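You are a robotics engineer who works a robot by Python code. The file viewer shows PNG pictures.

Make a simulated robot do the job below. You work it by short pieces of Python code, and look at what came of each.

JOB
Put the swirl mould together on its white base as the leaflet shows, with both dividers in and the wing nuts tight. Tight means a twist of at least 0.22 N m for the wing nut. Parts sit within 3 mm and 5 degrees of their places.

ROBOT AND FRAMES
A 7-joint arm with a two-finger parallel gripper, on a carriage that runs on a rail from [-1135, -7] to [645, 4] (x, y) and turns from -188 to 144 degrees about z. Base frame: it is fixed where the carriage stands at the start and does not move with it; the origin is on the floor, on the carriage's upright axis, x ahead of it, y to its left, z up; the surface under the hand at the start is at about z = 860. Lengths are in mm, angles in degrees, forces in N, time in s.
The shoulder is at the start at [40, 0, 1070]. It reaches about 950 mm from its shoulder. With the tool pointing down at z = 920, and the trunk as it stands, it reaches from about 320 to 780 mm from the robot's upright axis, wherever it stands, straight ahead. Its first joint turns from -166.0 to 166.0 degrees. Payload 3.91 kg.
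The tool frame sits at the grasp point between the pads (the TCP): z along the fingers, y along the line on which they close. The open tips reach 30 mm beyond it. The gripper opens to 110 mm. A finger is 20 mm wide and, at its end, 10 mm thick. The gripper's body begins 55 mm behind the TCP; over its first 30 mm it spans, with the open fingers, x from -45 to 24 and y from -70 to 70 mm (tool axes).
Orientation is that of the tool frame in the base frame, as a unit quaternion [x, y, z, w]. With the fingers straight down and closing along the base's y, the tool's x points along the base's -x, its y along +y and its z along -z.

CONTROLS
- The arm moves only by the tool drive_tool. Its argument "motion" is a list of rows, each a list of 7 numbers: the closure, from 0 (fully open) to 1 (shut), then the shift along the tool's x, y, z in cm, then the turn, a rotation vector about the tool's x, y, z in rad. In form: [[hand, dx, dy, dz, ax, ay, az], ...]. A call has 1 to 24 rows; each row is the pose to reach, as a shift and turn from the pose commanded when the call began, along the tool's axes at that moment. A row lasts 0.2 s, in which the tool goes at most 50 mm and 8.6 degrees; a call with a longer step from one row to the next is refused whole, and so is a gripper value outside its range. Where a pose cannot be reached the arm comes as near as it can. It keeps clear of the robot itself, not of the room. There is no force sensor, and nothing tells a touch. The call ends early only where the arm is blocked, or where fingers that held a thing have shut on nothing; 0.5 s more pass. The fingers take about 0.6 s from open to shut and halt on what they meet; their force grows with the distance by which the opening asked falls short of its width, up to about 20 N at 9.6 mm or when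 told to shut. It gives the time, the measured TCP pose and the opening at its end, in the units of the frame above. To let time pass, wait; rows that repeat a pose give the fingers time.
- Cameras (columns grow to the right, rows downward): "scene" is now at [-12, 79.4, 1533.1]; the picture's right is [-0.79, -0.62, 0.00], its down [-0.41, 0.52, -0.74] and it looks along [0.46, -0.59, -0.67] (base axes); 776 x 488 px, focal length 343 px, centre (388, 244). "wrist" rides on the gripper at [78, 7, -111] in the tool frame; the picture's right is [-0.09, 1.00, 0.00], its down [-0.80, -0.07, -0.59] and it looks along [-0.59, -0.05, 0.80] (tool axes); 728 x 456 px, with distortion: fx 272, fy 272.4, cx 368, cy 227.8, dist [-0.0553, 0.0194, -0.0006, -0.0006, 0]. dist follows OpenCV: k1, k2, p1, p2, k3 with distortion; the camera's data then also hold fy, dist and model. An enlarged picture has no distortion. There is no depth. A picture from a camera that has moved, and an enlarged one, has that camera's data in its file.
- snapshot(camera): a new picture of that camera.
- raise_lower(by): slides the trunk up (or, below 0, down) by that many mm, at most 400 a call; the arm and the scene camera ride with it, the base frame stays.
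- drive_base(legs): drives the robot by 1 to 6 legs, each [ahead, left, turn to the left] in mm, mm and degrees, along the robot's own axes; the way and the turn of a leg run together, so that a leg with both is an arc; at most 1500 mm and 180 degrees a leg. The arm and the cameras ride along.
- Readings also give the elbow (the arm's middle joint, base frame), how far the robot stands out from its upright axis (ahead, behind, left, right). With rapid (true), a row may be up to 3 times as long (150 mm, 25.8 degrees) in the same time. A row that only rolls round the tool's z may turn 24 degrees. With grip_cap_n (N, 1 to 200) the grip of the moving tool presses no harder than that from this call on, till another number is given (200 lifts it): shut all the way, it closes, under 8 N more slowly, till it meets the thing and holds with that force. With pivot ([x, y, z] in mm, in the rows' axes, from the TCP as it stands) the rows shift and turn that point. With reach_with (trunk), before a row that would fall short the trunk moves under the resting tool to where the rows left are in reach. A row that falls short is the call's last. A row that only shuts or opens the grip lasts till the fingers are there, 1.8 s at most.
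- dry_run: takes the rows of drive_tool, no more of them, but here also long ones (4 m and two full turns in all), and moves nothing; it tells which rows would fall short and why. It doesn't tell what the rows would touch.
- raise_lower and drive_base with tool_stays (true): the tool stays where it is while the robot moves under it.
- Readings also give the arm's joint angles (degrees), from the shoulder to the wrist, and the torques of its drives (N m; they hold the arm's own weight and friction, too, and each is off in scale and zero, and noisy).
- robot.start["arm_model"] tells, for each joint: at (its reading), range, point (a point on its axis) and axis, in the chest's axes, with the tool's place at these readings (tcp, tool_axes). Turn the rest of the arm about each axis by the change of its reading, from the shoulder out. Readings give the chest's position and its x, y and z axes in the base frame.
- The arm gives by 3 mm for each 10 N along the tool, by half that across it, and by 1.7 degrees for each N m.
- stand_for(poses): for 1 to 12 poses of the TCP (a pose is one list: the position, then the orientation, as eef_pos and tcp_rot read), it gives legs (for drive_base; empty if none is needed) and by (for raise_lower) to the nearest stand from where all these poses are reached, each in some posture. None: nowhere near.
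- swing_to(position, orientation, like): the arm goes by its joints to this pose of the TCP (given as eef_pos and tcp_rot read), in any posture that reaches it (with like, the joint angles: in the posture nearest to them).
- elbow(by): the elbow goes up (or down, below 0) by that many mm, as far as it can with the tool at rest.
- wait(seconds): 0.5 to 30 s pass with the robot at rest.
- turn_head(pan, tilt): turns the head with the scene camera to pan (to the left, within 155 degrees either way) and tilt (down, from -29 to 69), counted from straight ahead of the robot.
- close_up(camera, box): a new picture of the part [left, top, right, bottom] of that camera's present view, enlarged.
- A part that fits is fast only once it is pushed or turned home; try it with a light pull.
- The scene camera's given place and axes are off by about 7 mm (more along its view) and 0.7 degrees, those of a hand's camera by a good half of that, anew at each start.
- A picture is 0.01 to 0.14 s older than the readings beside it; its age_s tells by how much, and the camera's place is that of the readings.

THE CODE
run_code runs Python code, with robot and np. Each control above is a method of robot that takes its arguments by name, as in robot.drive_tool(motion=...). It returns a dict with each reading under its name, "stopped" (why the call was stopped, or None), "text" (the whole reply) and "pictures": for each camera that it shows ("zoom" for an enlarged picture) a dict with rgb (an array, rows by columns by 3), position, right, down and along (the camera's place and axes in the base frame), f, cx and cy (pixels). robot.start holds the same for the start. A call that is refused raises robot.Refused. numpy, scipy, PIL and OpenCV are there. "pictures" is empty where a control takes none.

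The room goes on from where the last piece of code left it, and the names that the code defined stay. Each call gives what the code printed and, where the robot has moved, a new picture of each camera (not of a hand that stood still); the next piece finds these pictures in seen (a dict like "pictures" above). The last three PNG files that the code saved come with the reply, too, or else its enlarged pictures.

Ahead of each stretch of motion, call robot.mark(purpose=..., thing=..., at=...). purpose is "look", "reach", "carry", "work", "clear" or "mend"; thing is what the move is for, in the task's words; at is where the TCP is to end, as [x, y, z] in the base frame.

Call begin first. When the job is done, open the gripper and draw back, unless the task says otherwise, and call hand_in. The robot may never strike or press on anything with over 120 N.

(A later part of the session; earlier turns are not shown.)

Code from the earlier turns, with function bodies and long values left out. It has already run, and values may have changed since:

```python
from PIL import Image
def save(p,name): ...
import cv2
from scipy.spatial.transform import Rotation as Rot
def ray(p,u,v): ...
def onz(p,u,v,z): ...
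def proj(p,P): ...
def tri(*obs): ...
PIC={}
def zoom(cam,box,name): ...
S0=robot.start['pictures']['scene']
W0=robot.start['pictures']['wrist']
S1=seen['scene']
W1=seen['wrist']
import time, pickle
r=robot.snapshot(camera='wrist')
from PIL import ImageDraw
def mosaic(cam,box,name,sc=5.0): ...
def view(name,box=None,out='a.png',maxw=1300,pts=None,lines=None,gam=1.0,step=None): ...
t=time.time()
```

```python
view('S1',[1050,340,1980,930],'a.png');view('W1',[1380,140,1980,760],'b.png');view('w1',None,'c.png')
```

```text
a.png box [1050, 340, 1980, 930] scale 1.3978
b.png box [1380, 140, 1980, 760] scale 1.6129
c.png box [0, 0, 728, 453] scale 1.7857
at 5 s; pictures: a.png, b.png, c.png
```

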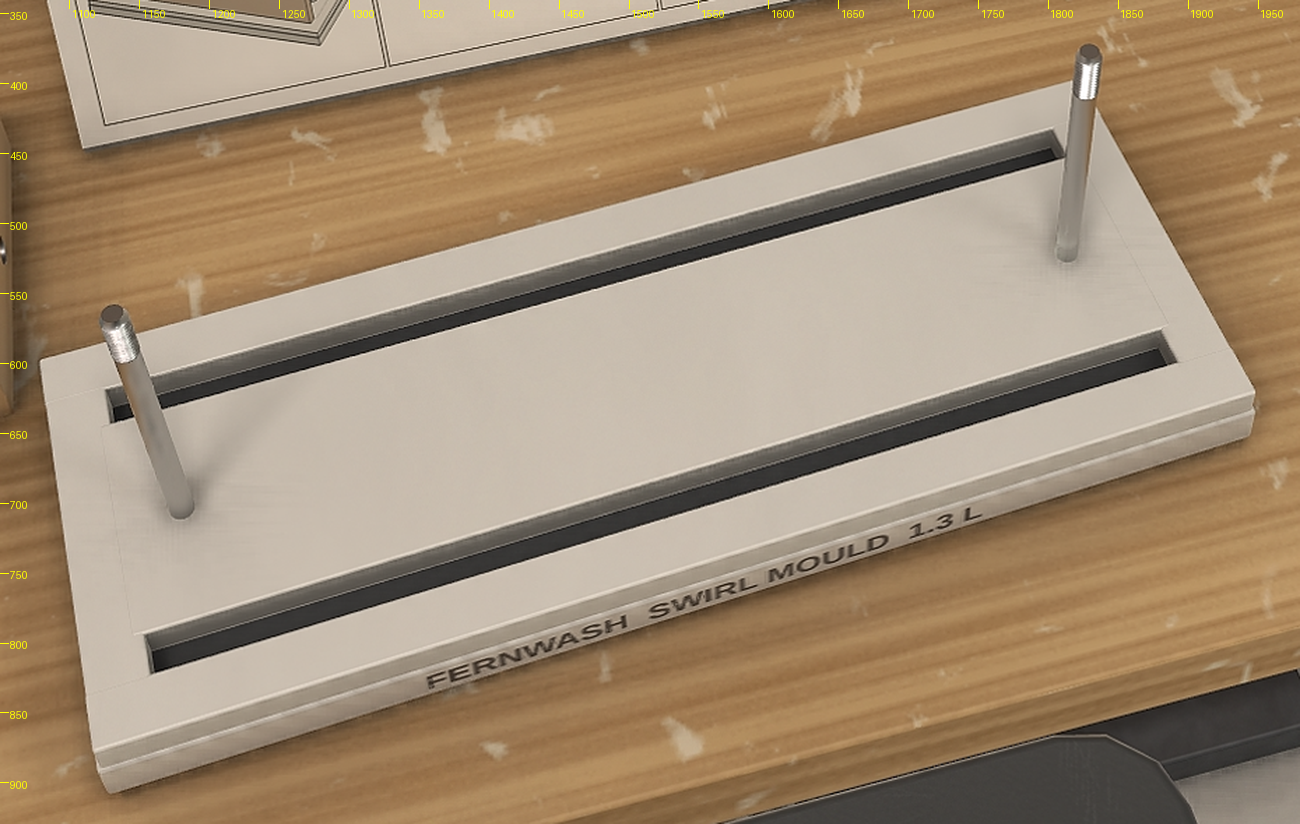

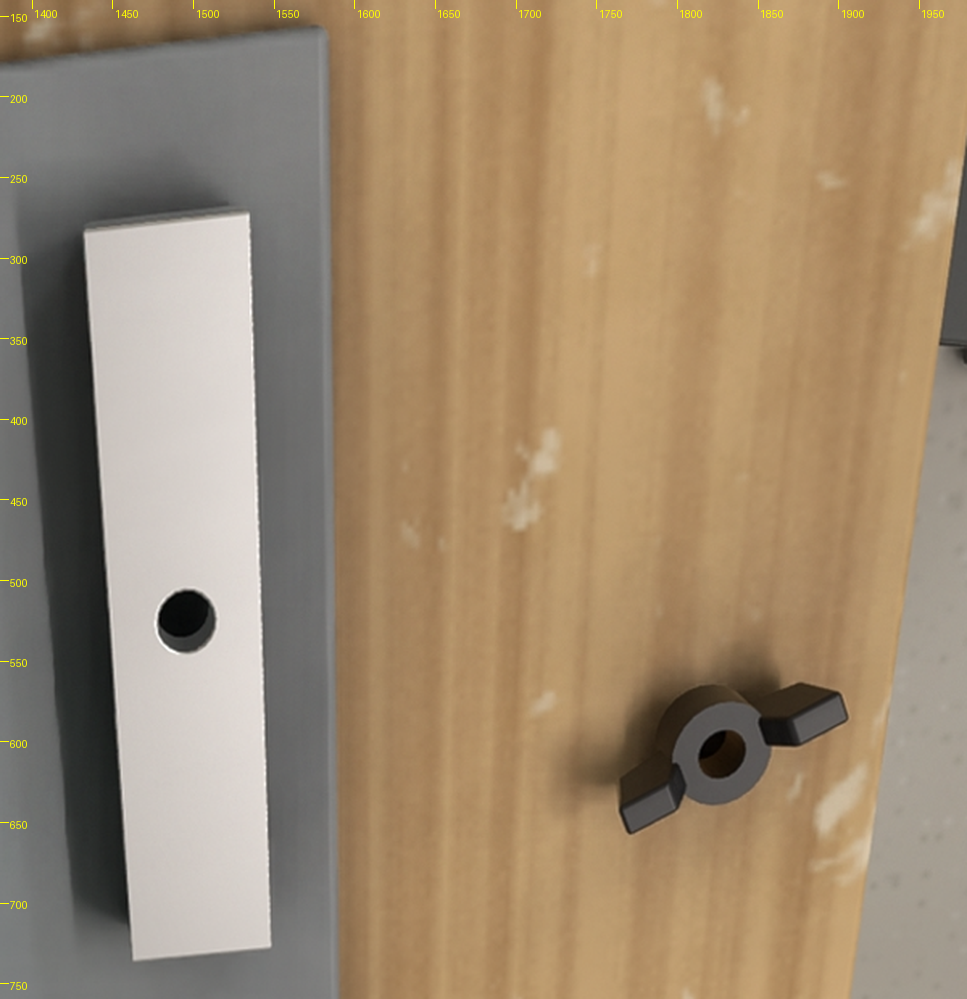

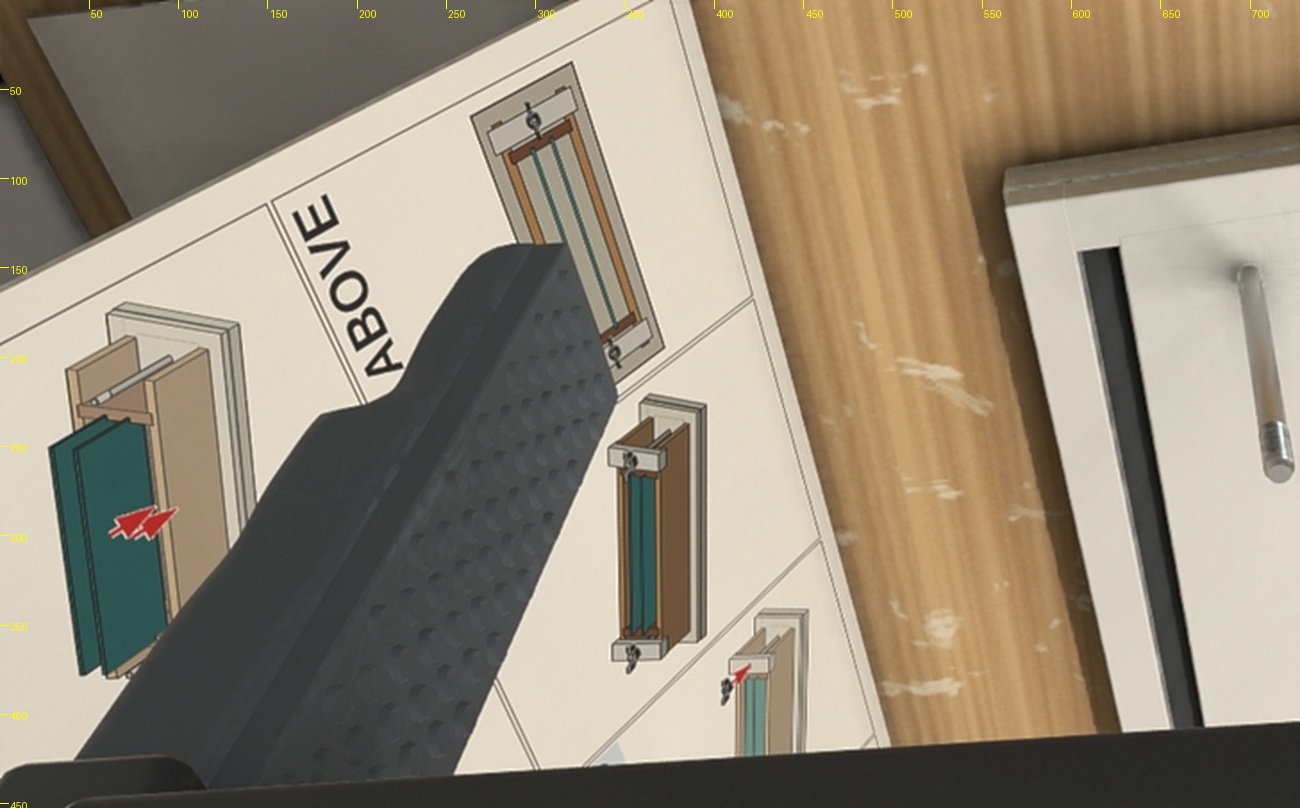

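```python
from scipy.optimize import least_squares
P={};PR={}
def par(n,v,sig=None):
    P[n]=float(v)
    if sig: PR[n]=(float(v),sig)
for c,(st,sr) in dict(scene=(6,0.6),wrist=(3,0.35)).items():
    for i in range(3): par(f'{c}.t{i}',0,st); par(f'{c}.r{i}',0,sr)
VG={}
def addview(name,cam,grp):
    PIC[name]['cam']=cam; VG[name]=grp
    if f'{grp}.t0' not in P:
        for i in range(3): par(f'{grp}.t{i}',0,0.6 if cam=='wrist' else 1.0); par(f'{grp}.r{i}',0,0.15 if cam=='wrist' else 0.1)
for n in ['a0','s0_rack','s0_base','s0_nuts']: addview(n,'scene','gS0')
for n in ['w0','w1']: addview(n,'wrist','gW0')
addview('S1','scene','gS1');addview('W1','wrist','gW1')
def cam(name,Q=None):
    Q=P if Q is None else Q
    p=PIC[name];c=p['cam'];g=VG.get(name)
    R=np.stack([p['right'],p['down'],p['along']],1); U,_,Vt=np.linalg.svd(R);R=U@Vt
    t=np.array([Q[f'{c}.t{i}']+(Q[f'{g}.t{i}'] if g else 0) for i in range(3)]); r=np.array([Q[f'{c}.r{i}']+(Q[f'{g}.r{i}'] if g else 0) for i in range(3)])
    R2=R@Rot.from_rotvec(np.radians(r)).as_matrix()
    q=dict(p); q.update(position=np.array(p['position'])+R@t,right=R2[:,0],down=R2[:,1],along=R2[:,2]); return q
def obj(n,x,y,z,yaw,tilt=None):
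    par(n+'.x',x,200);par(n+'.y',y,200);par(n+'.a',yaw,60)
    OZ[n]=z
    if not isinstance(z,str): par(n+'.z',z,100); OZ[n]=n+'.z'
    if tilt: par(n+'.rx',0,tilt);par(n+'.ry',0,tilt)
OZ={}
for n,v in dict(TZ=860,MZ=866,BZ=882,SL=320,ST=12,SH=78,DO=125,DI=111,DD=5,VL=235,VT=4,VH=68,EL=88,ET=12,EH=70,E1=10,E2=16,ED=5,BL=360,BW=138,GL=322,GI=39,GO=53,GD=8,SX=144,SZ=100,CL=120,CW=24,CT=14,NH=14).items(): par(n,v,30)
obj('sA',900,-575,'MZ',0,1);obj('sB',900,-620,'MZ',0,1);obj('dA',900,-475,'MZ',0,2);obj('dB',900,-517,'MZ',0,2);obj('e1',925,-415,'MZ',0,1);obj('e2',1035,-415,'MZ',0,1)
obj('base',470,-365,'BZ',4);obj('c1',783,-372,888,0);obj('c2',665,-473,884,90);obj('n1',806,-265,'TZ',0);obj('n2',1087,-286,'TZ',0);obj('mat',890,-490,'MZ',0);par('ML',390,50);par('MW',310,50)
def frame(o,Q=None):
    Q=P if Q is None else Q
    R=Rot.from_euler('ZYX',[Q[o+'.a'],Q.get(o+'.ry',0),Q.get(o+'.rx',0)],degrees=True).as_matrix()
    return R,np.array([Q[o+'.x'],Q[o+'.y'],Q[OZ[o]]])
_cc={}
def loc(e,Q):
    if e not in _cc: _cc[e]=compile('('+e+')','e','eval')
    return np.array(eval(_cc[e],{},Q),float)
def wp(o,e,Q=None):
    Q=P if Q is None else Q
    R,t=frame(o,Q); return R@loc(e,Q)+t
OBS=[]
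def clicks(v,box,s,L,sig=1.2):
    for o,d in L.items():
        for e,(X,Y) in d.items(): OBS.append((v,o,e,box[0]+(X+.5)/s,box[1]+(Y+.5)/s,sig))
clicks('W1',[380,0],1.2987,dict(
 sB={'-SL/2,-ST/2,SH':(47,661),'-SL/2,ST/2,SH':(108,656),'-DO,ST/2,SH':(197,848),'-DO,ST/2-DD,SH':(171,850),'-DI,ST/2-DD,SH':(203,918),'-DI,ST/2,SH':(228,916),'-SL/2,ST/2,0':(320,580)},
 sA={'-SL/2,-ST/2,SH':(317,632),'-SL/2,ST/2,SH':(378,626),'-DO,ST/2,SH':(452,822),'-DO,ST/2-DD,SH':(426,824),'-DI,ST/2-DD,SH':(453,893),'-DI,ST/2,SH':(478,891),'-SL/2,ST/2,0':(543,555),'-DO,ST/2,0':(595,720)},
 dB={'-VL/2,-VT/2,VH':(698,845),'-VL/2,VT/2,VH':(717,843),'-VL/2,VT/2,0':(804,739)},
 dA={'-VL/2,-VT/2,VH':(933,819),'-VL/2,VT/2,VH':(951,817),'-VL/2,VT/2,0':(1000,719)},
 mat={'-ML/2,-MW/2,0':(98,375)},
 c2={'-CL/2,0,0':(524,81),'CL/2,0,0':(1160,28),'CL/2,-CT,0':(1166,112),'-CL/2,-CT,0':(544,163)}))
clicks('W1',[850,780],1.3,dict(
 sA={'SL/2,-ST/2,SH':(194,861),'SL/2,ST/2,SH':(231,858),'DO,ST/2,SH':(200,774),'DO,ST/2-DD,SH':(184,775),'DI,ST/2,SH':(186,739),'SL/2,ST/2,0':(286,662)},
 dB={'VL/2,-VT/2,VH':(356,740),'VL/2,VT/2,VH':(368,739)},dA={'VL/2,-VT/2,VH':(522,728),'VL/2,VT/2,VH':(535,727)},
 e1={'-EL/2,-ET/2,EH':(620,242),'-EL/2,ET/2,EH':(672,238),'EL/2,-ET/2,EH':(663,543),'EL/2,ET/2,EH':(708,540),'-EL/2,-ET/2,0':(631,109),'-EL/2,ET/2,0':(676,106),'-E2,ET/2-ED,EH':(665,343),'-E1,ET/2-ED,EH':(667,360),'E1,ET/2-ED,EH':(677,437),'E2,ET/2-ED,EH':(679,454)},
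 e2={'-EL/2,-ET/2,EH':(674,619),'-EL/2,ET/2,EH':(717,616),'-E2,ET/2-ED,EH':(709,693),'-E1,ET/2-ED,EH':(711,706),'E1,ET/2-ED,EH':(718,764),'E2,ET/2-ED,EH':(720,776)},
 mat={'ML/2,MW/2,0':(969,703)},n2={'0,0,NH':(1107,695)}))
clicks('W1',[1380,140],1.6129,dict(c1={'-CL/2,-CW/2,0':(84,231),'-CL/2,CW/2,0':(249,213),'CL/2,CW/2,0':(271,946),'CL/2,-CW/2,0':(133,960),'0,0,0':(186,621)},n1={'0,0,NH':(722,753)},mat={'-ML/2,MW/2,0':(325,28)}))
clicks('S1',[40,200],1.2381,dict(
 sB={'-SL/2,-ST/2,SH':(998,21),'-SL/2,ST/2,SH':(999,36),'SL/2,ST/2,SH':(68,204),'SL/2,-ST/2,SH':(76,183),'-SL/2,ST/2,0':(1062,183),'-DO,ST/2-DD,SH':(906,48),'-DI,ST/2-DD,SH':(871,54)},
 sA={'-SL/2,-ST/2,SH':(990,107),'-SL/2,ST/2,SH':(991,124),'-SL/2,ST/2,0':(1060,270),'SL/2,-ST/2,SH':(27,288),'SL/2,ST/2,SH':(17,308),'-DO,ST/2-DD,SH':(897,138),'-DI,ST/2-DD,SH':(860,144),'DO,ST/2-DD,SH':(129,279),'DI,ST/2-DD,SH':(170,272)},
 dB={'-VL/2,-VT/2,VH':(861,238),'-VL/2,VT/2,VH':(860,245),'VL/2,VT/2,VH':(106,391),'VL/2,-VT/2,VH':(108,384),'-VL/2,VT/2,0':(942,383)},
 dA={'-VL/2,-VT/2,VH':(850,334),'-VL/2,VT/2,VH':(849,341),'-VL/2,VT/2,0':(935,477)},
 e1={'-EL/2,-ET/2,EH':(514,522),'-EL/2,ET/2,EH':(509,545),'-EL/2,ET/2,0':(614,670),'-EL/2,-ET/2,0':(619,646),'EL/2,-ET/2,EH':(220,583),'EL/2,ET/2,0':(340,732)},
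 c1={'-CL/2,-CW/2,0':(1084,611),'-CL/2,CW/2,0':(1083,677),'CL/2,CW/2,0':(708,765),'CL/2,-CW/2,0':(719,695),'0,0,0':(900,685)},
 mat={'-ML/2,-MW/2,0':(1163,119),'-ML/2,MW/2,0':(1171,732)},
 c2={'-CL/2,0,0':(1244,261),'CL/2,0,0':(1245,501),'CL/2,-CT,0':(1210,507),'-CL/2,-CT,0':(1213,266)}))
clicks('S1',[1050,340],1.3978,dict(base={'BL/2,-BW/2,0':(40,360),'BL/2,BW/2,0':(93,753),'-BL/2,BW/2,0':(1255,392),'BL/2,BW/2,TZ-BZ':(109,794),'-BL/2,BW/2,TZ-BZ':(1250,434),'GL/2,-GO,0':(105,389),'GL/2,-GI,0':(108,425),'-GL/2,-GO,0':(1054,128),'GL/2,GI,0':(144,633),'GL/2,GO,0':(150,675),'-GL/2,GI,0':(1163,328),'-GL/2,GO,0':(1179,362),'GL/2,GI,-GD':(153,651),'-GL/2,GI,-GD':(1160,347),'-GL/2,-GO,-GD':(1052,147),'SX,0,SZ':(112,313),'-SX,0,SZ':(1089,51),'SX,0,0':(181,509),'-SX,0,0':(1066,255)}))
clicks('s0_rack',[0,0],1,dict(sB={'SL/2,ST/2,SH':(358,65),'SL/2,-ST/2,SH':(374,57)},sA={'SL/2,ST/2,SH':(293,94),'SL/2,-ST/2,SH':(309,87),'-SL/2,ST/2,SH':(671,258),'-SL/2,-ST/2,SH':(686,249),'-SL/2,ST/2,0':(688,387),'-SL/2,-ST/2,0':(702,378)},
 dB={'VL/2,VT/2,VH':(271,145),'-VL/2,VT/2,VH':(551,271),'-VL/2,VT/2,0':(577,400)},dA={'VL/2,VT/2,VH':(206,176),'-VL/2,VT/2,VH':(487,309),'-VL/2,VT/2,0':(518,437)},
 e2={'EL/2,ET/2,EH':(72,195),'EL/2,-ET/2,EH':(89,187),'-EL/2,ET/2,EH':(162,241),'-EL/2,-ET/2,EH':(179,233),'-EL/2,ET/2,0':(199,352)},
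 e1={'EL/2,ET/2,EH':(191,254),'EL/2,-ET/2,EH':(208,246),'-EL/2,ET/2,EH':(288,305),'-EL/2,-ET/2,EH':(305,295),'-EL/2,ET/2,0':(320,419),'-EL/2,-ET/2,0':(336,409)}))
clicks('s0_base',[0,0],1,dict(base={'BL/2,BW/2,0':(311,354),'BL/2,-BW/2,0':(517,194),'GL/2,GO,0':(367,345),'GL/2,GI,0':(388,328),'GL/2,-GI,0':(499,241),'GL/2,-GO,0':(518,226),'SX,0,SZ':(435,128),'SX,0,0':(470,295)},
 c1={'0,0,0':(278,143),'CL/2,CW/2,0':(186,116),'CL/2,-CW/2,0':(227,93),'-CL/2,-CW/2,0':(374,174),'-CL/2,CW/2,0':(332,200)},n1={'0,0,NH':(82,237)},mat={'-ML/2,MW/2,0':(351,265)}))
clicks('s0_nuts',[0,0],1,dict(n2={'0,0,NH':(207,140)},n1={'0,0,NH':(470,356)},mat={'ML/2,MW/2,0':(277,113)}))
clicks('w0',[0,0],1,dict(base={'-BL/2,-BW/2,0':(229,124),'-BL/2,BW/2,0':(513,82),'-GL/2,-GO,0':(273,151),'-GL/2,-GI,0':(298,148),'-GL/2,GI,0':(450,126),'-GL/2,GO,0':(477,122),'-SX,0,SZ':(394,284),'-SX,0,0':(376,165)}))
EDG=[];EXTRA=[]
def resid(Q,obs,edg):
    C={};F={};out=[]
    def W(o,e):
        if o not in F:F[o]=frame(o,Q)
        return F[o][0]@loc(e,Q)+F[o][1]
    for v,o,e,u,w,s in obs:
        if v not in C:C[v]=cam(v,Q)
        out.append((proj(C[v],W(o,e))[0]-[u,w])/s)
    for v,o,e1,e2,pts,s in edg:
        if v not in C:C[v]=cam(v,Q)
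        c=C[v];n=np.cross(W(o,e1)-c['position'],W(o,e2)-c['position']); l=np.array([n@c['right'],n@c['down'],n@c['along']]); l/=np.hypot(l[0],l[1])
        out.append(((pts[:,0]-c['cx'])*l[0]+(pts[:,1]-c['cy'])*l[1]+c['f']*l[2])/s)
    return out
def solve(free=None,views=None,show=3.0):
    names=[n for n in P if free is None or any(n==f or n.startswith(f+'.') for f in free)]
    obs=[o for o in OBS if views is None or o[0] in views];edg=[o for o in EDG if views is None or o[0] in views]
    def fun(x):
        Q=dict(P);Q.update(zip(names,x))
        r=np.concatenate(resid(Q,obs,edg)); r=np.sign(r)*np.sqrt(8*(np.sqrt(1+r*r/4)-1))
        return np.concatenate([r,[(Q[n]-PR[n][0])/PR[n][1] for n in names if n in PR]]+[np.atleast_1d(f(Q)) for f in EXTRA])
    s=least_squares(fun,[P[n] for n in names],method='lm',x_scale=1.0,diff_step=None)
    P.update(zip(names,map(float,s.x)))
    SD.update(zip(names,np.sqrt(np.diag(np.linalg.pinv(s.jac.T@s.jac)))))
    rs=resid(P,obs,edg); print('rms',np.sqrt(np.mean(np.concatenate(rs)**2)).round(2))
    for o,r in zip(obs+edg,rs):
        if np.abs(r).max()>show: print('  big',o[:3],o[3] if isinstance(o[3],str) else '',r.round(1))
SD={}
def rep(*pre):
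    for f in pre: print(' '.join(f'{n}={P[n]:.2f}({SD.get(n,0):.2f})' for n in P if (n==f or n.startswith(f+'.') or (f=='dims' and '.' not in n))))
t=time.time();solve();print(time.time()-t)
rep('scene','wrist','gS0','gS1','gW0','gW1','dims',*OZ)
```

```text
rms 0.65
  big ('S1', 'e1', '-EL/2,ET/2,EH')  [-1.1  3.4]
5.714515447616577
scene.t0=1.83(2.25) scene.r0=-0.01(0.11) scene.t1=-2.44(2.58) scene.r1=0.27(0.15) scene.t2=8.78(2.76) scene.r2=0.39(0.13)
wrist.t0=-1.20(1.83) wrist.r0=0.23(0.15) wrist.t1=-1.79(2.15) wrist.r1=0.14(0.16) wrist.t2=-2.25(2.49) wrist.r2=0.17(0.16)
gS0.t0=-0.23(0.95) gS0.r0=-0.01(0.08) gS0.t1=-0.55(0.92) gS0.r1=-0.04(0.08) gS0.t2=0.22(0.94) gS0.r2=0.04(0.08)
gS1.t0=0.28(0.95) gS1.r0=0.01(0.08) gS1.t1=0.49(0.92) gS1.r1=0.05(0.08) gS1.t2=0.02(0.93) gS1.r2=-0.03(0.08)
gW0.t0=-0.08(0.59) gW0.r0=0.07(0.14) gW0.t1=-0.03(0.59) gW0.r1=-0.08(0.13) gW0.t2=-0.25(0.58) gW0.r2=-0.08(0.13)
gW1.t0=0.03(0.59) gW1.r0=-0.03(0.13) gW1.t1=-0.04(0.59) gW1.r1=0.11(0.13) gW1.t2=0.16(0.58) gW1.r2=0.11(0.13)
TZ=863.31(3.12) MZ=869.39(3.03) BZ=887.36(2.97) SL=319.86(1.11) ST=11.10(0.19) SH=83.85(0.44) DO=126.64(0.47) DI=113.80(0.44) DD=4.66(0.17) VL=236.82(0.89) VT=3.36(0.21) VH=83.69(0.49) EL=84.39(0.42) ET=11.16(0.22) EH=74.69(0.46) E1=10.87(0.25) E2=15.62(0.26) ED=4.31(0.25) BL=358.07(1.13) BW=137.73(0.58) GL=321.83(1.01) GI=37.32(0.24) GO=50.63(0.25) GD=10.21(0.64) SX=144.40(0.49) SZ=99.49(0.54) CL=115.23(0.40) CW=25.94(0.27) CT=11.74(0.21) NH=11.89(1.19) ML=398.42(1.46) MW=297.36(1.03)
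sA.x=892.17(2.57) sA.y=-570.69(2.42) sA.a=0.77(0.17) sA.rx=-0.11(0.24) sA.ry=0.17(0.13)
sB.x=892.91(2.62) sB.y=-620.82(2.52) sB.a=0.63(0.19) sB.rx=-0.09(0.31) sB.ry=0.10(0.13)
dA.x=891.08(2.52) dA.y=-475.92(2.35) dA.a=0.77(0.18) dA.rx=-1.76(0.29) dA.ry=0.11(0.17)
dB.x=891.77(2.53) dB.y=-520.93(2.38) dB.a=0.72(0.19) dB.rx=-1.65(0.31) dB.ry=0.20(0.17)
e1.x=915.50(2.55) e1.y=-425.68(2.36) e1.a=0.79(0.25) e1.rx=0.08(0.24) e1.ry=-0.25(0.24)
e2.x=1025.35(2.90) e2.y=-424.71(2.64) e2.a=0.72(0.38) e2.rx=-0.34(0.55) e2.ry=-0.22(0.40)
base.x=461.13(1.92) base.y=-367.06(1.84) base.a=4.21(0.15)
c1.x=769.57(2.23) c1.y=-375.64(2.13) c1.a=0.78(0.20) c1.z=888.77(2.98)
c2.x=657.64(2.10) c2.y=-480.47(2.03) c2.a=88.96(0.19) c2.z=887.10(3.04)
n1.x=802.63(2.33) n1.y=-277.38(2.25) n1.a=0.00(60.00)
n2.x=1083.04(3.11) n2.y=-300.22(2.73) n2.a=0.00(60.00)
mat.x=890.49(2.59) mat.y=-495.23(2.41) mat.a=0.76(0.16)
at 5 s; pictures: none, as the robot has not moved
```

```python
R0=np.array([[-1,0,0],[0,1,0],[0,0,-1.]])
def RV(v): return Rot.from_euler('ZYX',v[3:6],degrees=True).as_matrix()@R0
def toV(p,R,near=0):
    e=Rot.from_matrix(R@R0.T).as_euler('ZYX',degrees=True); e[0]=near+(e[0]-near+180)%360-180
    return np.r_[p,e]
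CMD=np.array([771.4,-404.4,1186.5,0.45,0,0,110.])
LOG=[]
def path(wps,blend=40,v=42,w=8.0,acc=2.0,start=None):
    pts=[(CMD if start is None else start).copy()]+[np.array(q,float) for q in wps]
    bl=blend if hasattr(blend,'__len__') else [blend]*len(pts)
    def L(a,b): return max(np.linalg.norm(b[:3]-a[:3]),np.linalg.norm(b[3:6]-a[3:6])*v/w,1e-6)
    D=[pts[0]]
    for i in range(1,len(pts)):
        if i<len(pts)-1:
            a,b,c=pts[i-1],pts[i],pts[i+1]; r=bl[i-1]
            p0=b+(a-b)*min(0.5 if i>1 else 0.9,r/L(a,b));p2=b+(c-b)*min(0.5 if i<len(pts)-2 else 0.9,r/L(b,c))
            s=D[-1];D+=[s+(p0-s)*t for t in np.linspace(0,1,60)[1:]]
            D+=[(1-t)**2*p0+2*t*(1-t)*b+t*t*p2 for t in np.linspace(0,1,40)[1:]]
        else:
            s=D[-1];D+=[s+(pts[i]-s)*t for t in np.linspace(0,1,60)[1:]]
    D=np.array(D);d=np.diff(D,axis=0)
    Rs=Rot.from_euler('ZYX',D[:,3:6],degrees=True); da=np.degrees((Rs[:-1].inv()*Rs[1:]).magnitude())
    c=np.r_[0,np.cumsum(np.maximum(np.maximum(np.linalg.norm(d[:,:3],axis=1)/v,da/w),1e-9))]
    S=c[-1]; T=S+acc if S>acc else 2*np.sqrt(S*acc); n=max(1,int(np.ceil(T))); ta=min(acc,T/2); vm=S/(T-ta)
    t=np.arange(1,n+1)*T/n
    s=np.where(t<ta,vm*t*t/2/ta,np.where(t>T-ta,S-vm*(T-t)**2/2/ta,vm*(t-ta/2)))
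    return np.stack([np.interp(s,c,D[:,k]) for k in range(7)],1)
def rows(V,start=None):
    s=CMD if start is None else start
    R=RV(s);out=[]
    for q in V:
        out.append([float(np.clip(1-q[6]/110,0,1))]+list(map(float,R.T@(q[:3]-s[:3])/10))+list(map(float,Rot.from_matrix(R.T@RV(q)).as_rotvec())))
    return out
def meas(r): return toV(np.array(r['eef_pos']),Rot.from_quat(r['tcp_rot']).as_matrix(),CMD[3])
def run(V,**kw):
    global CMD,LAST
    V=np.atleast_2d(V);n=len(V);k=int(np.ceil(n/24))
    for part in np.array_split(V,k):
        r=robot.drive_tool(motion=rows(part),**kw);CMD=part[-1].copy();LAST=r
        m=meas(r);LOG.append((CMD.copy(),m,r['joint angles'],r['joint torques'],r['chest position']))
        print(f"t={r['t']} rows={len(part)} cmd",CMD.round(2),'meas-cmd',(m-CMD[:6]).round(2),'grip',r['grip_width'],'\n   q',r['joint angles'],'tau',r['joint torques'],'chest',r['chest position'])
        if r['stopped']: print('STOPPED',r['text']); raise RuntimeError('stopped')
    return r
def go(*wps,blend=40,v=42,w=8.0,acc=2.0,**kw): return run(path(wps,blend,v,w,acc),**kw)
def grip(wd,**kw):
    q=CMD.copy();q[6]=wd;return run([q],**kw)
def dry(V,start=None):
    V=np.array(V,float)
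    if len(V)>24: V=V[np.linspace(0,len(V)-1,24).round().astype(int)]
    print(robot.dry_run(motion=rows(V))['text'])
PIC['S1raw']=dict(S1,cam='scene');VG['S1raw']='gS1';PIC['W0raw']=dict(W0,cam='wrist');VG['W0raw']='gW0';PIC['S0raw']=dict(S0,cam='scene');VG['S0raw']='gS0'
c=cam('S1raw')
print('leaflet bottom',onz(c,282,279,863),onz(c,440,246,863),'top -x',tri((c,428,130),(cam('W0raw'),70,258)))
for u,v in [(776,57),(553,33),(330,6)]:
    o,d=ray(cam('S0raw'),u,v); print('shelf edge if y=-550',o+d*(-550-o[1])/d[1])
V=path([[892.2,-570.7,1040,0.76,0,0,34],[892.2,-570.7,1000,0.76,0,0,34]],blend=35);print(V.round(1));dry(V)
```

```text
leaflet bottom [ 630.613 -527.187  863.   ] [ 211.089 -533.803  863.   ] top -x (array([ 214.575, -683.78 , 1125.023]), [0.1, 0.1])
shelf edge if y=-550 [ -93.854 -550.    1424.676]
shelf edge if y=-550 [ 159.929 -550.    1421.25 ]
shelf edge if y=-550 [ 628.938 -550.    1420.286]
[[ 776.2 -411.1 1180.6    0.5    0.     0.   106.9]
 [ 790.8 -431.1 1163.     0.5    0.     0.    97.8]
 [ 810.5 -458.3 1139.     0.6    0.     0.    85.4]
 [ 830.3 -485.4 1115.1    0.6    0.     0.    73. ]
 [ 850.  -512.6 1091.2    0.7    0.     0.    60.5]
 [ 869.8 -539.8 1067.2    0.7    0.     0.    48.1]
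 [ 887.1 -563.7 1039.     0.7    0.     0.    37.2]
 [ 892.1 -570.6 1010.1    0.8    0.     0.    34.1]
 [ 892.2 -570.7 1000.     0.8    0.     0.    34. ]]
every row is in reach
at 5 s; pictures: scene, wrist
```

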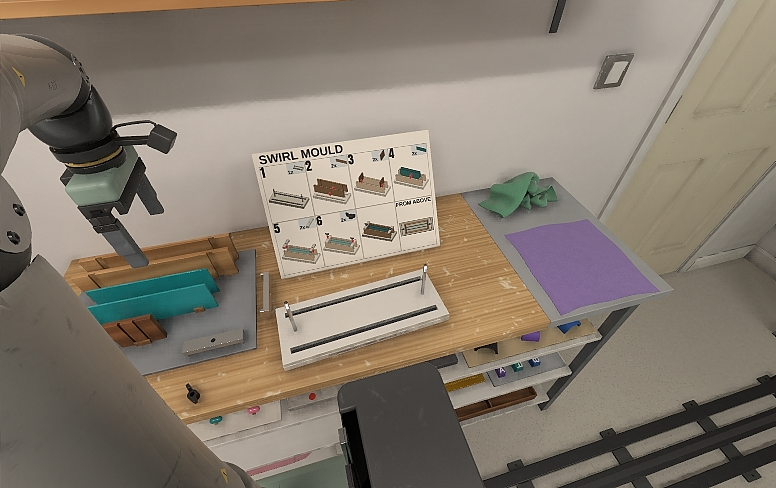

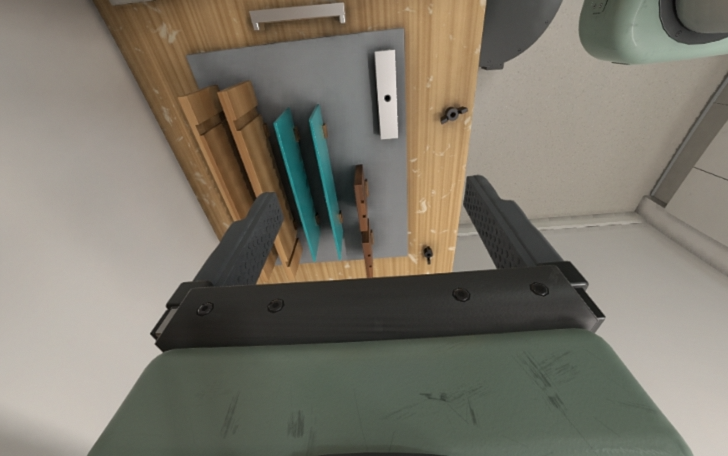

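```python
mosaic('wrist',[140,160,620,330],'Wf110');VG['Wf110']='gW1'
robot.mark(purpose='reach',thing='first long side',at=[892,-571,946])
run(V)
def shot(name,cam_,box,sc=5.0,grp=None):
    p=mosaic(cam_,box,name,sc);addview(name,cam_,grp or 'g'+name);p['cmd']=CMD.copy();p['meas']=meas(LAST);return p
shot('W2','wrist',[120,0,620,290],3)
view('W2')
```

```text
t=7.1 rows=9 cmd [ 892.2  -570.7  1000.      0.76    0.      0.     34.  ] meas-cmd [-2.4  -1.    2.7   0.16 -0.23 -0.  ] grip 34.3 
   q [63.8, 42.0, -6.8, 73.7, 5.3, 64.6, -71.7] tau [-0.78, -21.86, 0.55, -8.33, 0.01, -0.23, -0.12] chest [609.5, 4.3, 1070.5]
a.png box [0, 0, 1573, 902] scale 0.8264
at 7 s; pictures: scene, wrist, a.png
```

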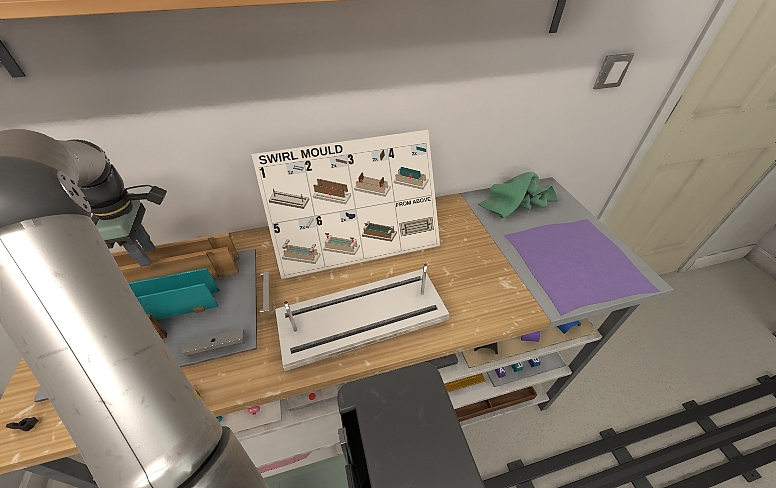

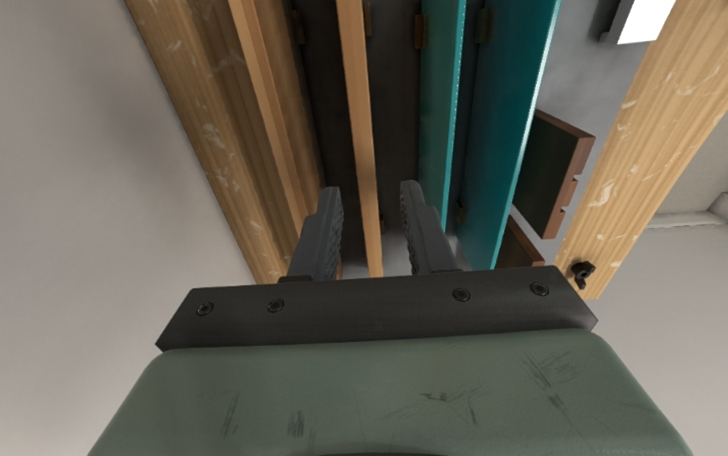

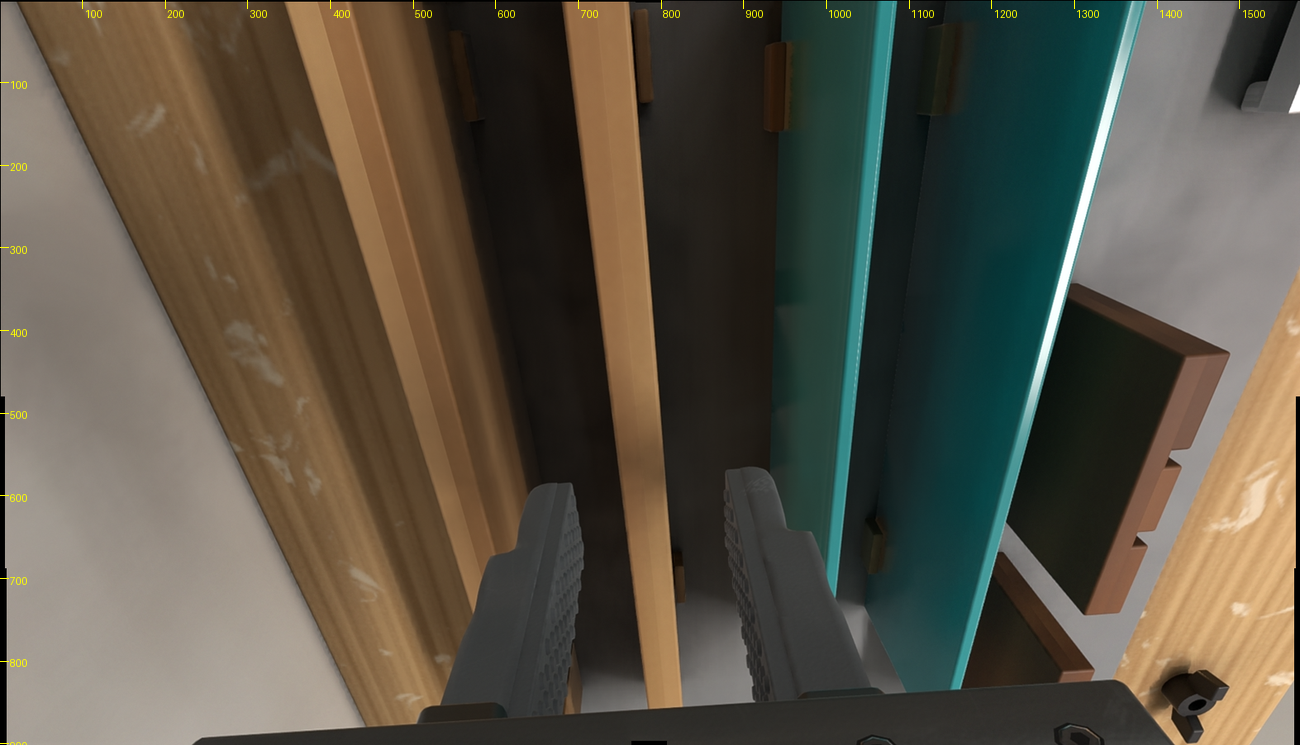

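```python
from scipy.ndimage import map_coordinates,gaussian_filter1d
def mount(p,m):
    R=RV(m);Rc=np.stack([p['right'],p['down'],p['along']],1);return R.T@(np.array(p['position'])-m[:3]),R.T@Rc
PIC['W0raw']['meas']=toV(np.array([158.0,-409.6,1186.3]),Rot.from_quat([-0.001,1,-0.002,0]).as_matrix())
PIC['W1']['meas']=toV(np.array([771.1,-404.2,1186.1]),Rot.from_quat([-0.005,1,0.001,0]).as_matrix())
def mountavg():
    global MT,MR
    L=[mount(p,p['meas']) for p in PIC.values() if p.get('cam')=='wrist' and 'meas' in p]
    MT=np.mean([l[0] for l in L],0);MR=Rot.from_matrix([l[1] for l in L]).mean().as_matrix();return L
for l in mountavg(): print(l[0],l[1].T.ravel())
def toolcam(name,Q=None):
    Q=P if Q is None else Q
    t=np.array([Q[f'wrist.t{i}'] for i in range(3)]);r=np.array([Q[f'wrist.r{i}'] for i in range(3)])
    R2=MR@Rot.from_rotvec(np.radians(r)).as_matrix();q=dict(PIC[name]);q.update(position=MT+MR@t,right=R2[:,0],down=R2[:,1],along=R2[:,2]);return q
def toolpose(name,Q=None):
    c=cam(name,Q);k=toolcam(name,Q);Rc=np.stack([c['right'],c['down'],c['along']],1);Rk=np.stack([k['right'],k['down'],k['along']],1)
    R=Rc@Rk.T;return R,c['position']-R@k['position']
def tp(name):
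    R,t=toolpose(name);v=toV(t,R,PIC[name]['cmd'][3]);print('tool by vision',v.round(2),'vis-cmd',(v-PIC[name]['cmd'][:6]).round(2),'vis-meas',(v-PIC[name]['meas']).round(2));return v
def findedge(v,a,b,r=5,pol=0,n=24):
    im=PIC[v]['rgb'];a=np.array(a,float);b=np.array(b,float);d=(b-a)/np.linalg.norm(b-a);nn=np.array([-d[1],d[0]])
    ts=np.linspace(0,1,n);ss=np.arange(-r-3,r+3.01,0.25);res=[]
    for t in ts:
        pr=0
        for k in (-2,-1,0,1,2):
            q=a+(b-a)*t+k*d+ss[:,None]*nn-0.5
            pr=pr+np.stack([map_coordinates(im[...,c],[q[:,1],q[:,0]],order=1,output=float) for c in range(3)],1)/5
        g=gaussian_filter1d(pr,3,axis=0,order=1); m=np.linalg.norm(g,axis=1) if pol==0 else pol*g.sum(1)
        m=np.where(np.abs(ss)<=r,m,-1e9);i=m.argmax();res.append((t,ss[i],m[i]))
    res=np.array(res);best=None
    for i in range(n):
        for j in range(i+n//4,n):
            k=(res[j,1]-res[i,1])/(res[j,0]-res[i,0]);e=np.abs(res[:,1]-res[i,1]-k*(res[:,0]-res[i,0]));sc=np.minimum(e,0.8).sum()
            if best is None or sc<best[0]:best=(sc,e<0.8)
    ok=best[1];k,c=np.polyfit(res[ok,0],res[ok,1],1);t0,t1=res[ok,0].min(),res[ok,0].max()
    return np.array([a+(b-a)*t+(c+k*t)*nn for t in (t0,t1)]),ok.mean(),(c,c+k)
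def edge(v,o,e1,e2,rng=None,r=5,pol=0,sig=0.8,ax=None):
    a,b=proj(cam(v),[wp(o,e1),wp(o,e2)])
    if ax is None:
        t0,t1=rng or (0.08,0.92)
    else: t0,t1=[(x-a[ax])/(b[ax]-a[ax]) for x in rng]
    pts,q,off=findedge(v,a+(b-a)*t0,a+(b-a)*t1,r,pol)
    print(v,o,e1,e2,'inl',round(q,2),'off',np.round(off,1))
    EDG[:]=[x for x in EDG if x[:4]!=(v,o,e1,e2)]
    if q>=0.5: EDG.append((v,o,e1,e2,pts,sig))
def boxl(x0,x1,y0,y1,z0,z1):
    L=[]
    for y in(y0,y1):
        for z in(z0,z1):L.append((f'{x0},{y},{z}',f'{x1},{y},{z}'))
    for x in(x0,x1):
        for z in(z0,z1):L.append((f'{x},{y0},{z}',f'{x},{y1},{z}'))
        for y in(y0,y1):L.append((f'{x},{y},{z0}',f'{x},{y},{z1}'))
    return L
WF={'s':boxl('-SL/2','SL/2','-ST/2','ST/2',0,'SH')+boxl('DI','DO','ST/2-DD','ST/2',0,'SH')+boxl('-DI','-DO','ST/2-DD','ST/2',0,'SH'),
 'd':boxl('-VL/2','VL/2','-VT/2','VT/2',0,'VH'),
 'e':boxl('-EL/2','EL/2','-ET/2','ET/2',0,'EH')+boxl('E1','E2','ET/2-ED','ET/2',0,'EH')+boxl('-E1','-E2','ET/2-ED','ET/2',0,'EH'),
 'b':boxl('-BL/2','BL/2','-BW/2','BW/2',0,0)+boxl('-GL/2','GL/2','GI','GO',0,0)+boxl('-GL/2','GL/2','-GI','-GO',0,0)+[('SX,0,0','SX,0,SZ'),('-SX,0,0','-SX,0,SZ')],
 'c':boxl('-CL/2','CL/2','-CW/2','CW/2','-CT',0)}
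def over(v,objs,box=None,out='a.png',**kw):
    c=cam(v);L=[]
    for o in objs:
        for e1,e2 in WF[o[0]]:
            A,B=wp(o,e1),wp(o,e2);da,db=[(X-c['position'])@c['along']-15 for X in (A,B)]
            if da<0 and db<0: continue
            if da<0:A=A+(B-A)*da/(da-db)
            elif db<0:B=B+(A-B)*db/(db-da)
            L.append(proj(c,[A,B]))
    return view(v,box,out,lines=L,**kw)
clicks('W2',[0,0],0.8264,dict(e1={'-EL/2,-ET/2,EH':(1184,356),'-EL/2,ET/2,EH':(1230,353),'EL/2,-ET/2,EH':(1084,615),'EL/2,ET/2,EH':(1120,613)},e2={'-EL/2,ET/2,EH':(1094,670)},n2={'0,0,NH':(1197,705)}),sig=1.5)
solve()
for o,T,H,L,rg in [('sA','ST','SH','SL',(20,840)),('dB','VT','VH','VL',(20,620))]:
    for s in '-+': edge('W2',o,f'-100,{s}{T}/2,{H}',f'{L}/2,{s}{T}/2,{H}',rg,r=7,ax=1)
edge('W2','sB','-100,-ST/2,SH','SL/2,-ST/2,SH',(20,650),r=7,ax=1)
edge('W2','dA','-100,VT/2,VH','VL/2,VT/2,VH',(20,800),r=5,ax=1)
solve();rep('wrist','gW2','dims','sA');tp('W2')
over('W2',['sA','sB','dA','dB','e1'])
view('W2',[580,520,1020,760],'b.png',gam=0.6);view('Wf110',None,'c.png',gam=0.6,maxw=1900)
```

```text
[  78.13     7.509 -113.586] [-0.09   0.996  0.003 -0.8   -0.07  -0.596 -0.593 -0.056  0.803]
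[  77.684    7.907 -112.032] [-0.09   0.996 -0.003 -0.8   -0.074 -0.596 -0.594 -0.051  0.803]
[  77.05     7.337 -110.809] [-0.088  0.996 -0.001 -0.801 -0.072 -0.595 -0.592 -0.051  0.804]
rms 0.64
  big ('S1', 'e1', '-EL/2,ET/2,EH')  [-1.2  3.4]
W2 sA -100,-ST/2,SH SL/2,-ST/2,SH inl 0.96 off [6.7 2.5]
W2 sA -100,+ST/2,SH SL/2,+ST/2,SH inl 1.0 off [ 0.1 -0.8]
W2 dB -100,-VT/2,VH VL/2,-VT/2,VH inl 1.0 off [-0.4 -2. ]
W2 dB -100,+VT/2,VH VL/2,+VT/2,VH inl 1.0 off [-1.8 -2.5]
W2 sB -100,-ST/2,SH SL/2,-ST/2,SH inl 1.0 off [6.2 1.9]
W2 dA -100,VT/2,VH VL/2,VT/2,VH inl 0.54 off [ 0.3 -0.3]
rms 0.68
  big ('S1', 'e1', '-EL/2,ET/2,EH')  [-1.2  3.5]
wrist.t0=-1.04(1.79) wrist.r0=0.22(0.13) wrist.t1=-1.52(2.12) wrist.r1=0.15(0.12) wrist.t2=-1.96(2.47) wrist.r2=0.25(0.14)
gW2.t0=0.28(0.54) gW2.r0=-0.00(0.12) gW2.t1=-0.23(0.50) gW2.r1=0.07(0.12) gW2.t2=-0.12(0.53) gW2.r2=0.09(0.11)
TZ=862.51(2.95) MZ=868.64(2.81) BZ=886.62(2.81) SL=320.68(0.82) ST=11.70(0.14) SH=83.88(0.39) DO=127.01(0.36) DI=114.13(0.34) DD=4.81(0.17) VL=237.09(0.61) VT=3.46(0.12) VH=84.12(0.37) EL=84.59(0.30) ET=11.21(0.19) EH=74.69(0.36) E1=10.90(0.25) E2=15.67(0.26) ED=4.25(0.23) BL=358.70(0.90) BW=137.97(0.53) GL=322.39(0.81) GI=37.38(0.23) GO=50.72(0.23) GD=10.24(0.64) SX=144.64(0.41) SZ=99.68(0.49) CL=115.47(0.31) CW=25.99(0.27) CT=11.76(0.20) NH=12.05(1.17) ML=399.45(1.10) MW=297.91(0.79)
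sA.x=893.75(2.13) sA.y=-571.75(2.01) sA.a=0.71(0.13) sA.rx=-0.13(0.22) sA.ry=0.14(0.11)
tool by vision [ 890.08 -571.26 1001.27    0.95   -0.2     0.17] vis-cmd [-2.12 -0.56  1.27  0.19 -0.2   0.17] vis-meas [ 0.28  0.44 -1.43  0.03  0.03  0.17]
a.png box [0, 0, 1573, 902] scale 0.8264
b.png box [580, 520, 1020, 760] scale 2.9545
c.png box [0, 0, 2492, 889] scale 0.7624
at 7 s; pictures: a.png, b.png, c.png
```

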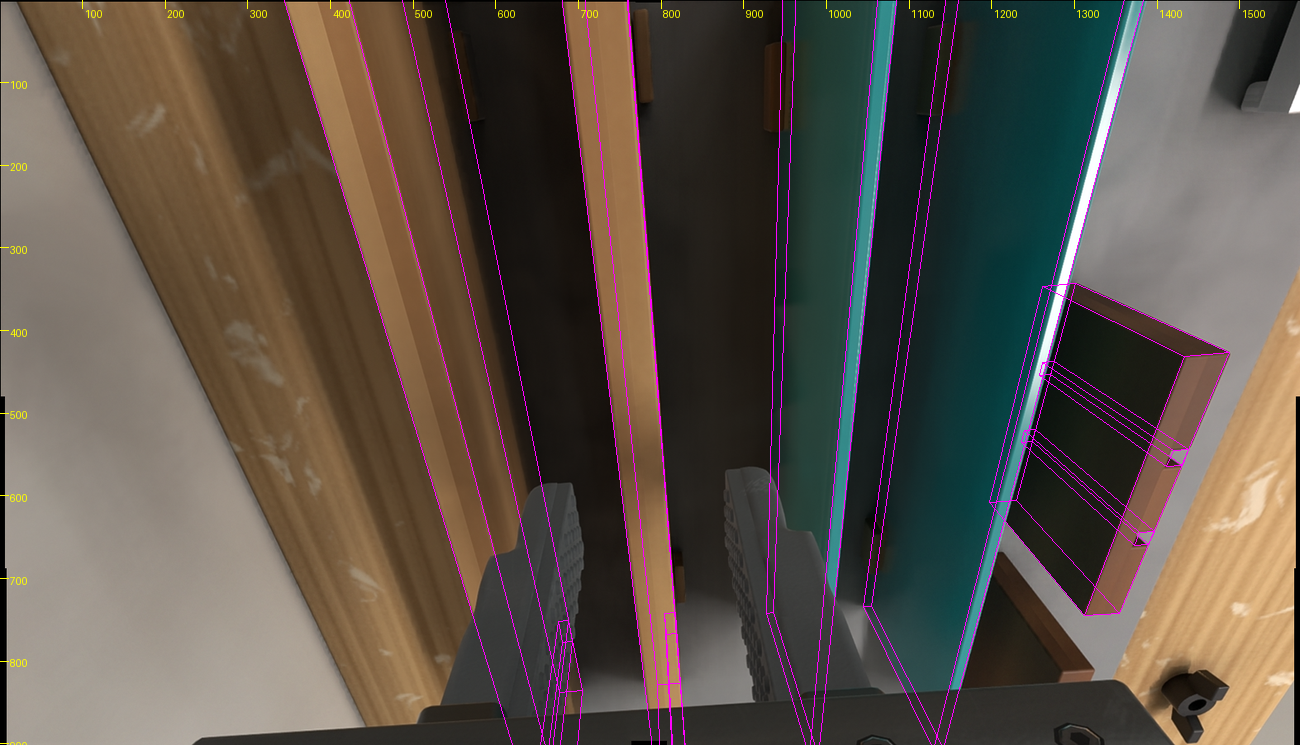

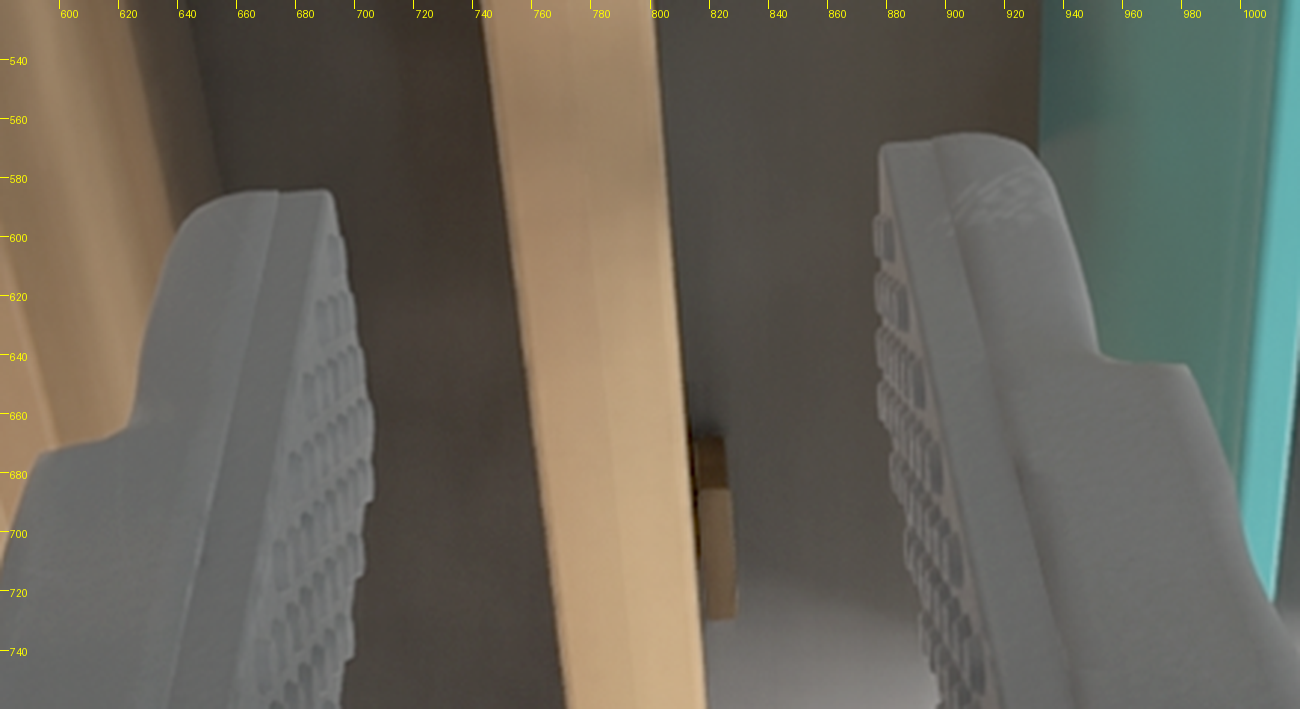

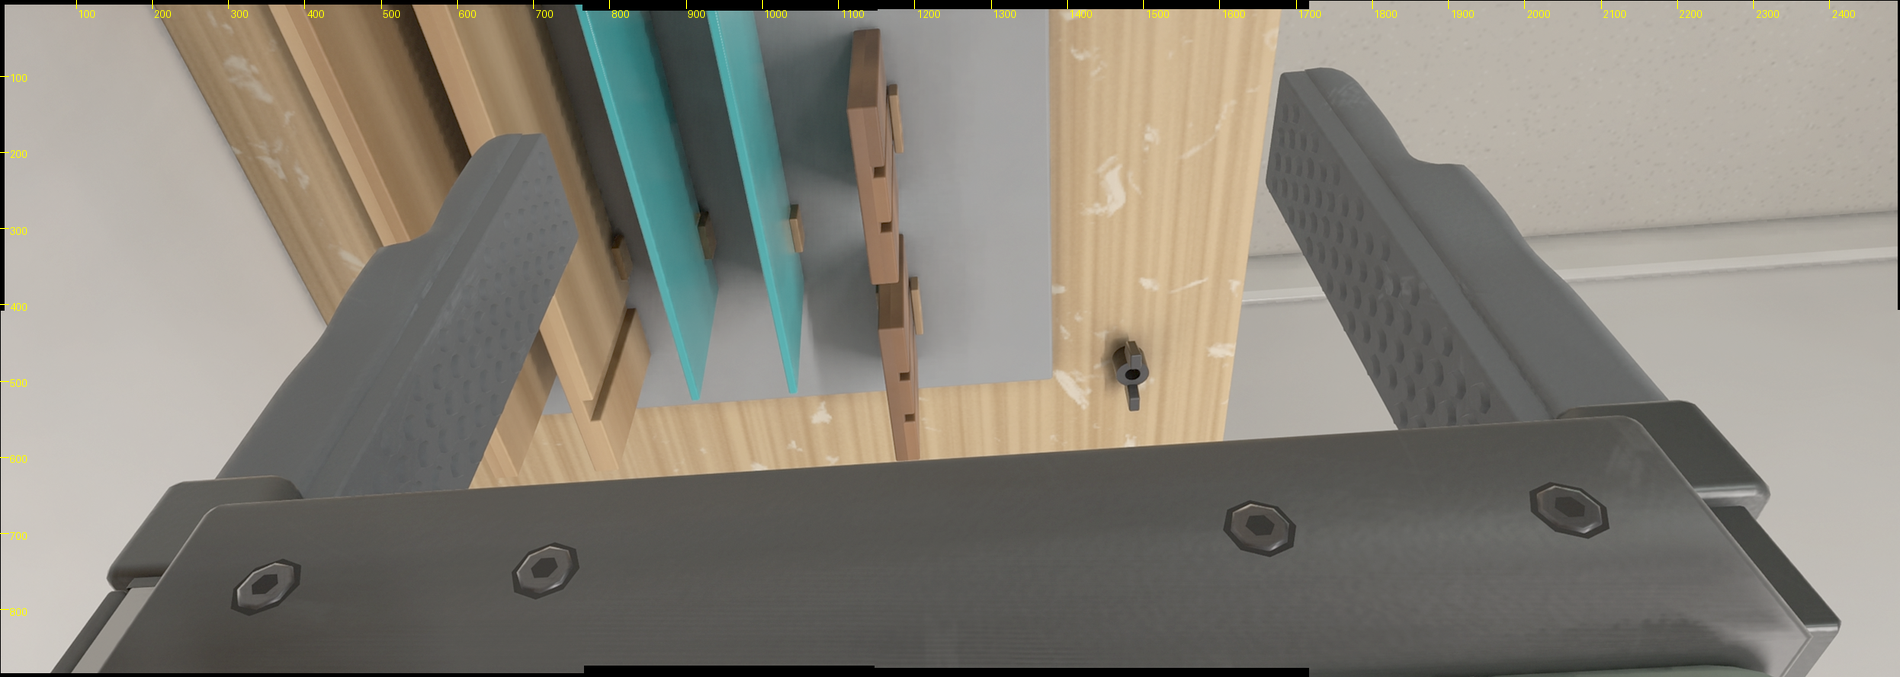

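```python
np.set_printoptions(precision=4,suppress=True)
AM=robot.start['arm_model']
def fk(q,chest=(0,0,1070),head=0):
    R=np.eye(3);t=np.zeros(3)
    for a,p,q0,qq in zip(AM['axis'],AM['point'],AM['at'],q):
        Rj=Rot.from_rotvec(np.array(a)/np.linalg.norm(a)*np.radians(qq-q0)).as_matrix();p=np.array(p)
        t=t+R@(p-Rj@p);R=R@Rj
    H=Rot.from_euler('z',head,degrees=True).as_matrix()
    return toV(H@(R@np.array(AM['tcp'])+t)+chest,H@R@np.array(AM['tool_axes']).T,CMD[3])
m0=fk(AM['at']);print(m0,mount(PIC['W0raw'],m0))
m1=fk([65.3,4.6,-9.2,100.05,0.78,75.4,-74.72],(610.5,3.5,1070),0.418);print(m1,mount(PIC['W1'],m1))
m2=fk(LAST['joint angles'],(610.5,3.5,1070),0.418);print(m2,mount(PIC['W2'],m2))
print(seen['scene']['position'],S1['position'],LAST['text'])
```

```text
[ 157.7    -409.1    1186.8       0.0344   -0.0286   -0.0229] (array([  77.3396,    7.7018, -111.5418]), array([[-0.0882, -0.8002, -0.5933],
       [ 0.9961, -0.0705, -0.0529],
       [ 0.0005, -0.5957,  0.8032]]))
[ 771.4809 -404.3919 1186.6522    0.4623   -0.021    -0.0044] (array([  78.4829,    7.3171, -113.0772]), array([[-0.0881, -0.8006, -0.5928],
       [ 0.9961, -0.0701, -0.0534],
       [ 0.0012, -0.5952,  0.8036]]))
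[ 890.1269 -571.0149 1001.779     0.9671   -0.2239    0.0882] (array([  77.3883,    6.9014, -111.7138]), array([[-0.0889, -0.8006, -0.5925],
       [ 0.996 , -0.0714, -0.053 ],
       [ 0.0001, -0.5949,  0.8038]]))
[ 520.2   68.8 1528.3] [ 520.2   68.9 1528.3] t: 7.1
eef_pos: [889.8, -571.7, 1002.7]
tcp_rot: [-0.008, 1.0, 0.0, 0.002]
grip_width: 34.3
joint angles: [63.8, 42.0, -6.8, 73.7, 5.3, 64.6, -71.7]
joint torques: [-0.78, -21.86, 0.55, -8.33, 0.01, -0.23, -0.12]
elbow: [775.0, -247.4, 1324.8]
joints allow a turn about the tool's z of: [270.0, -130.0]
trunk travel left (down, up): [-515.0, 75.0]
robot x, y, heading: [609.6, 4.0, 0.6]
stands out: [324.0, 1956.0, 220.0, 633.0]
chest position: [609.5, 4.3, 1070.5]
chest axes: [[1.0, 0.0073, 0.0], [-0.0073, 1.0, 0.0001], [0.0, -0.0001, 1.0]]
head pan, tilt: [-104.9, 44.9]
at 7 s; pictures: none, as the robot has not moved
```

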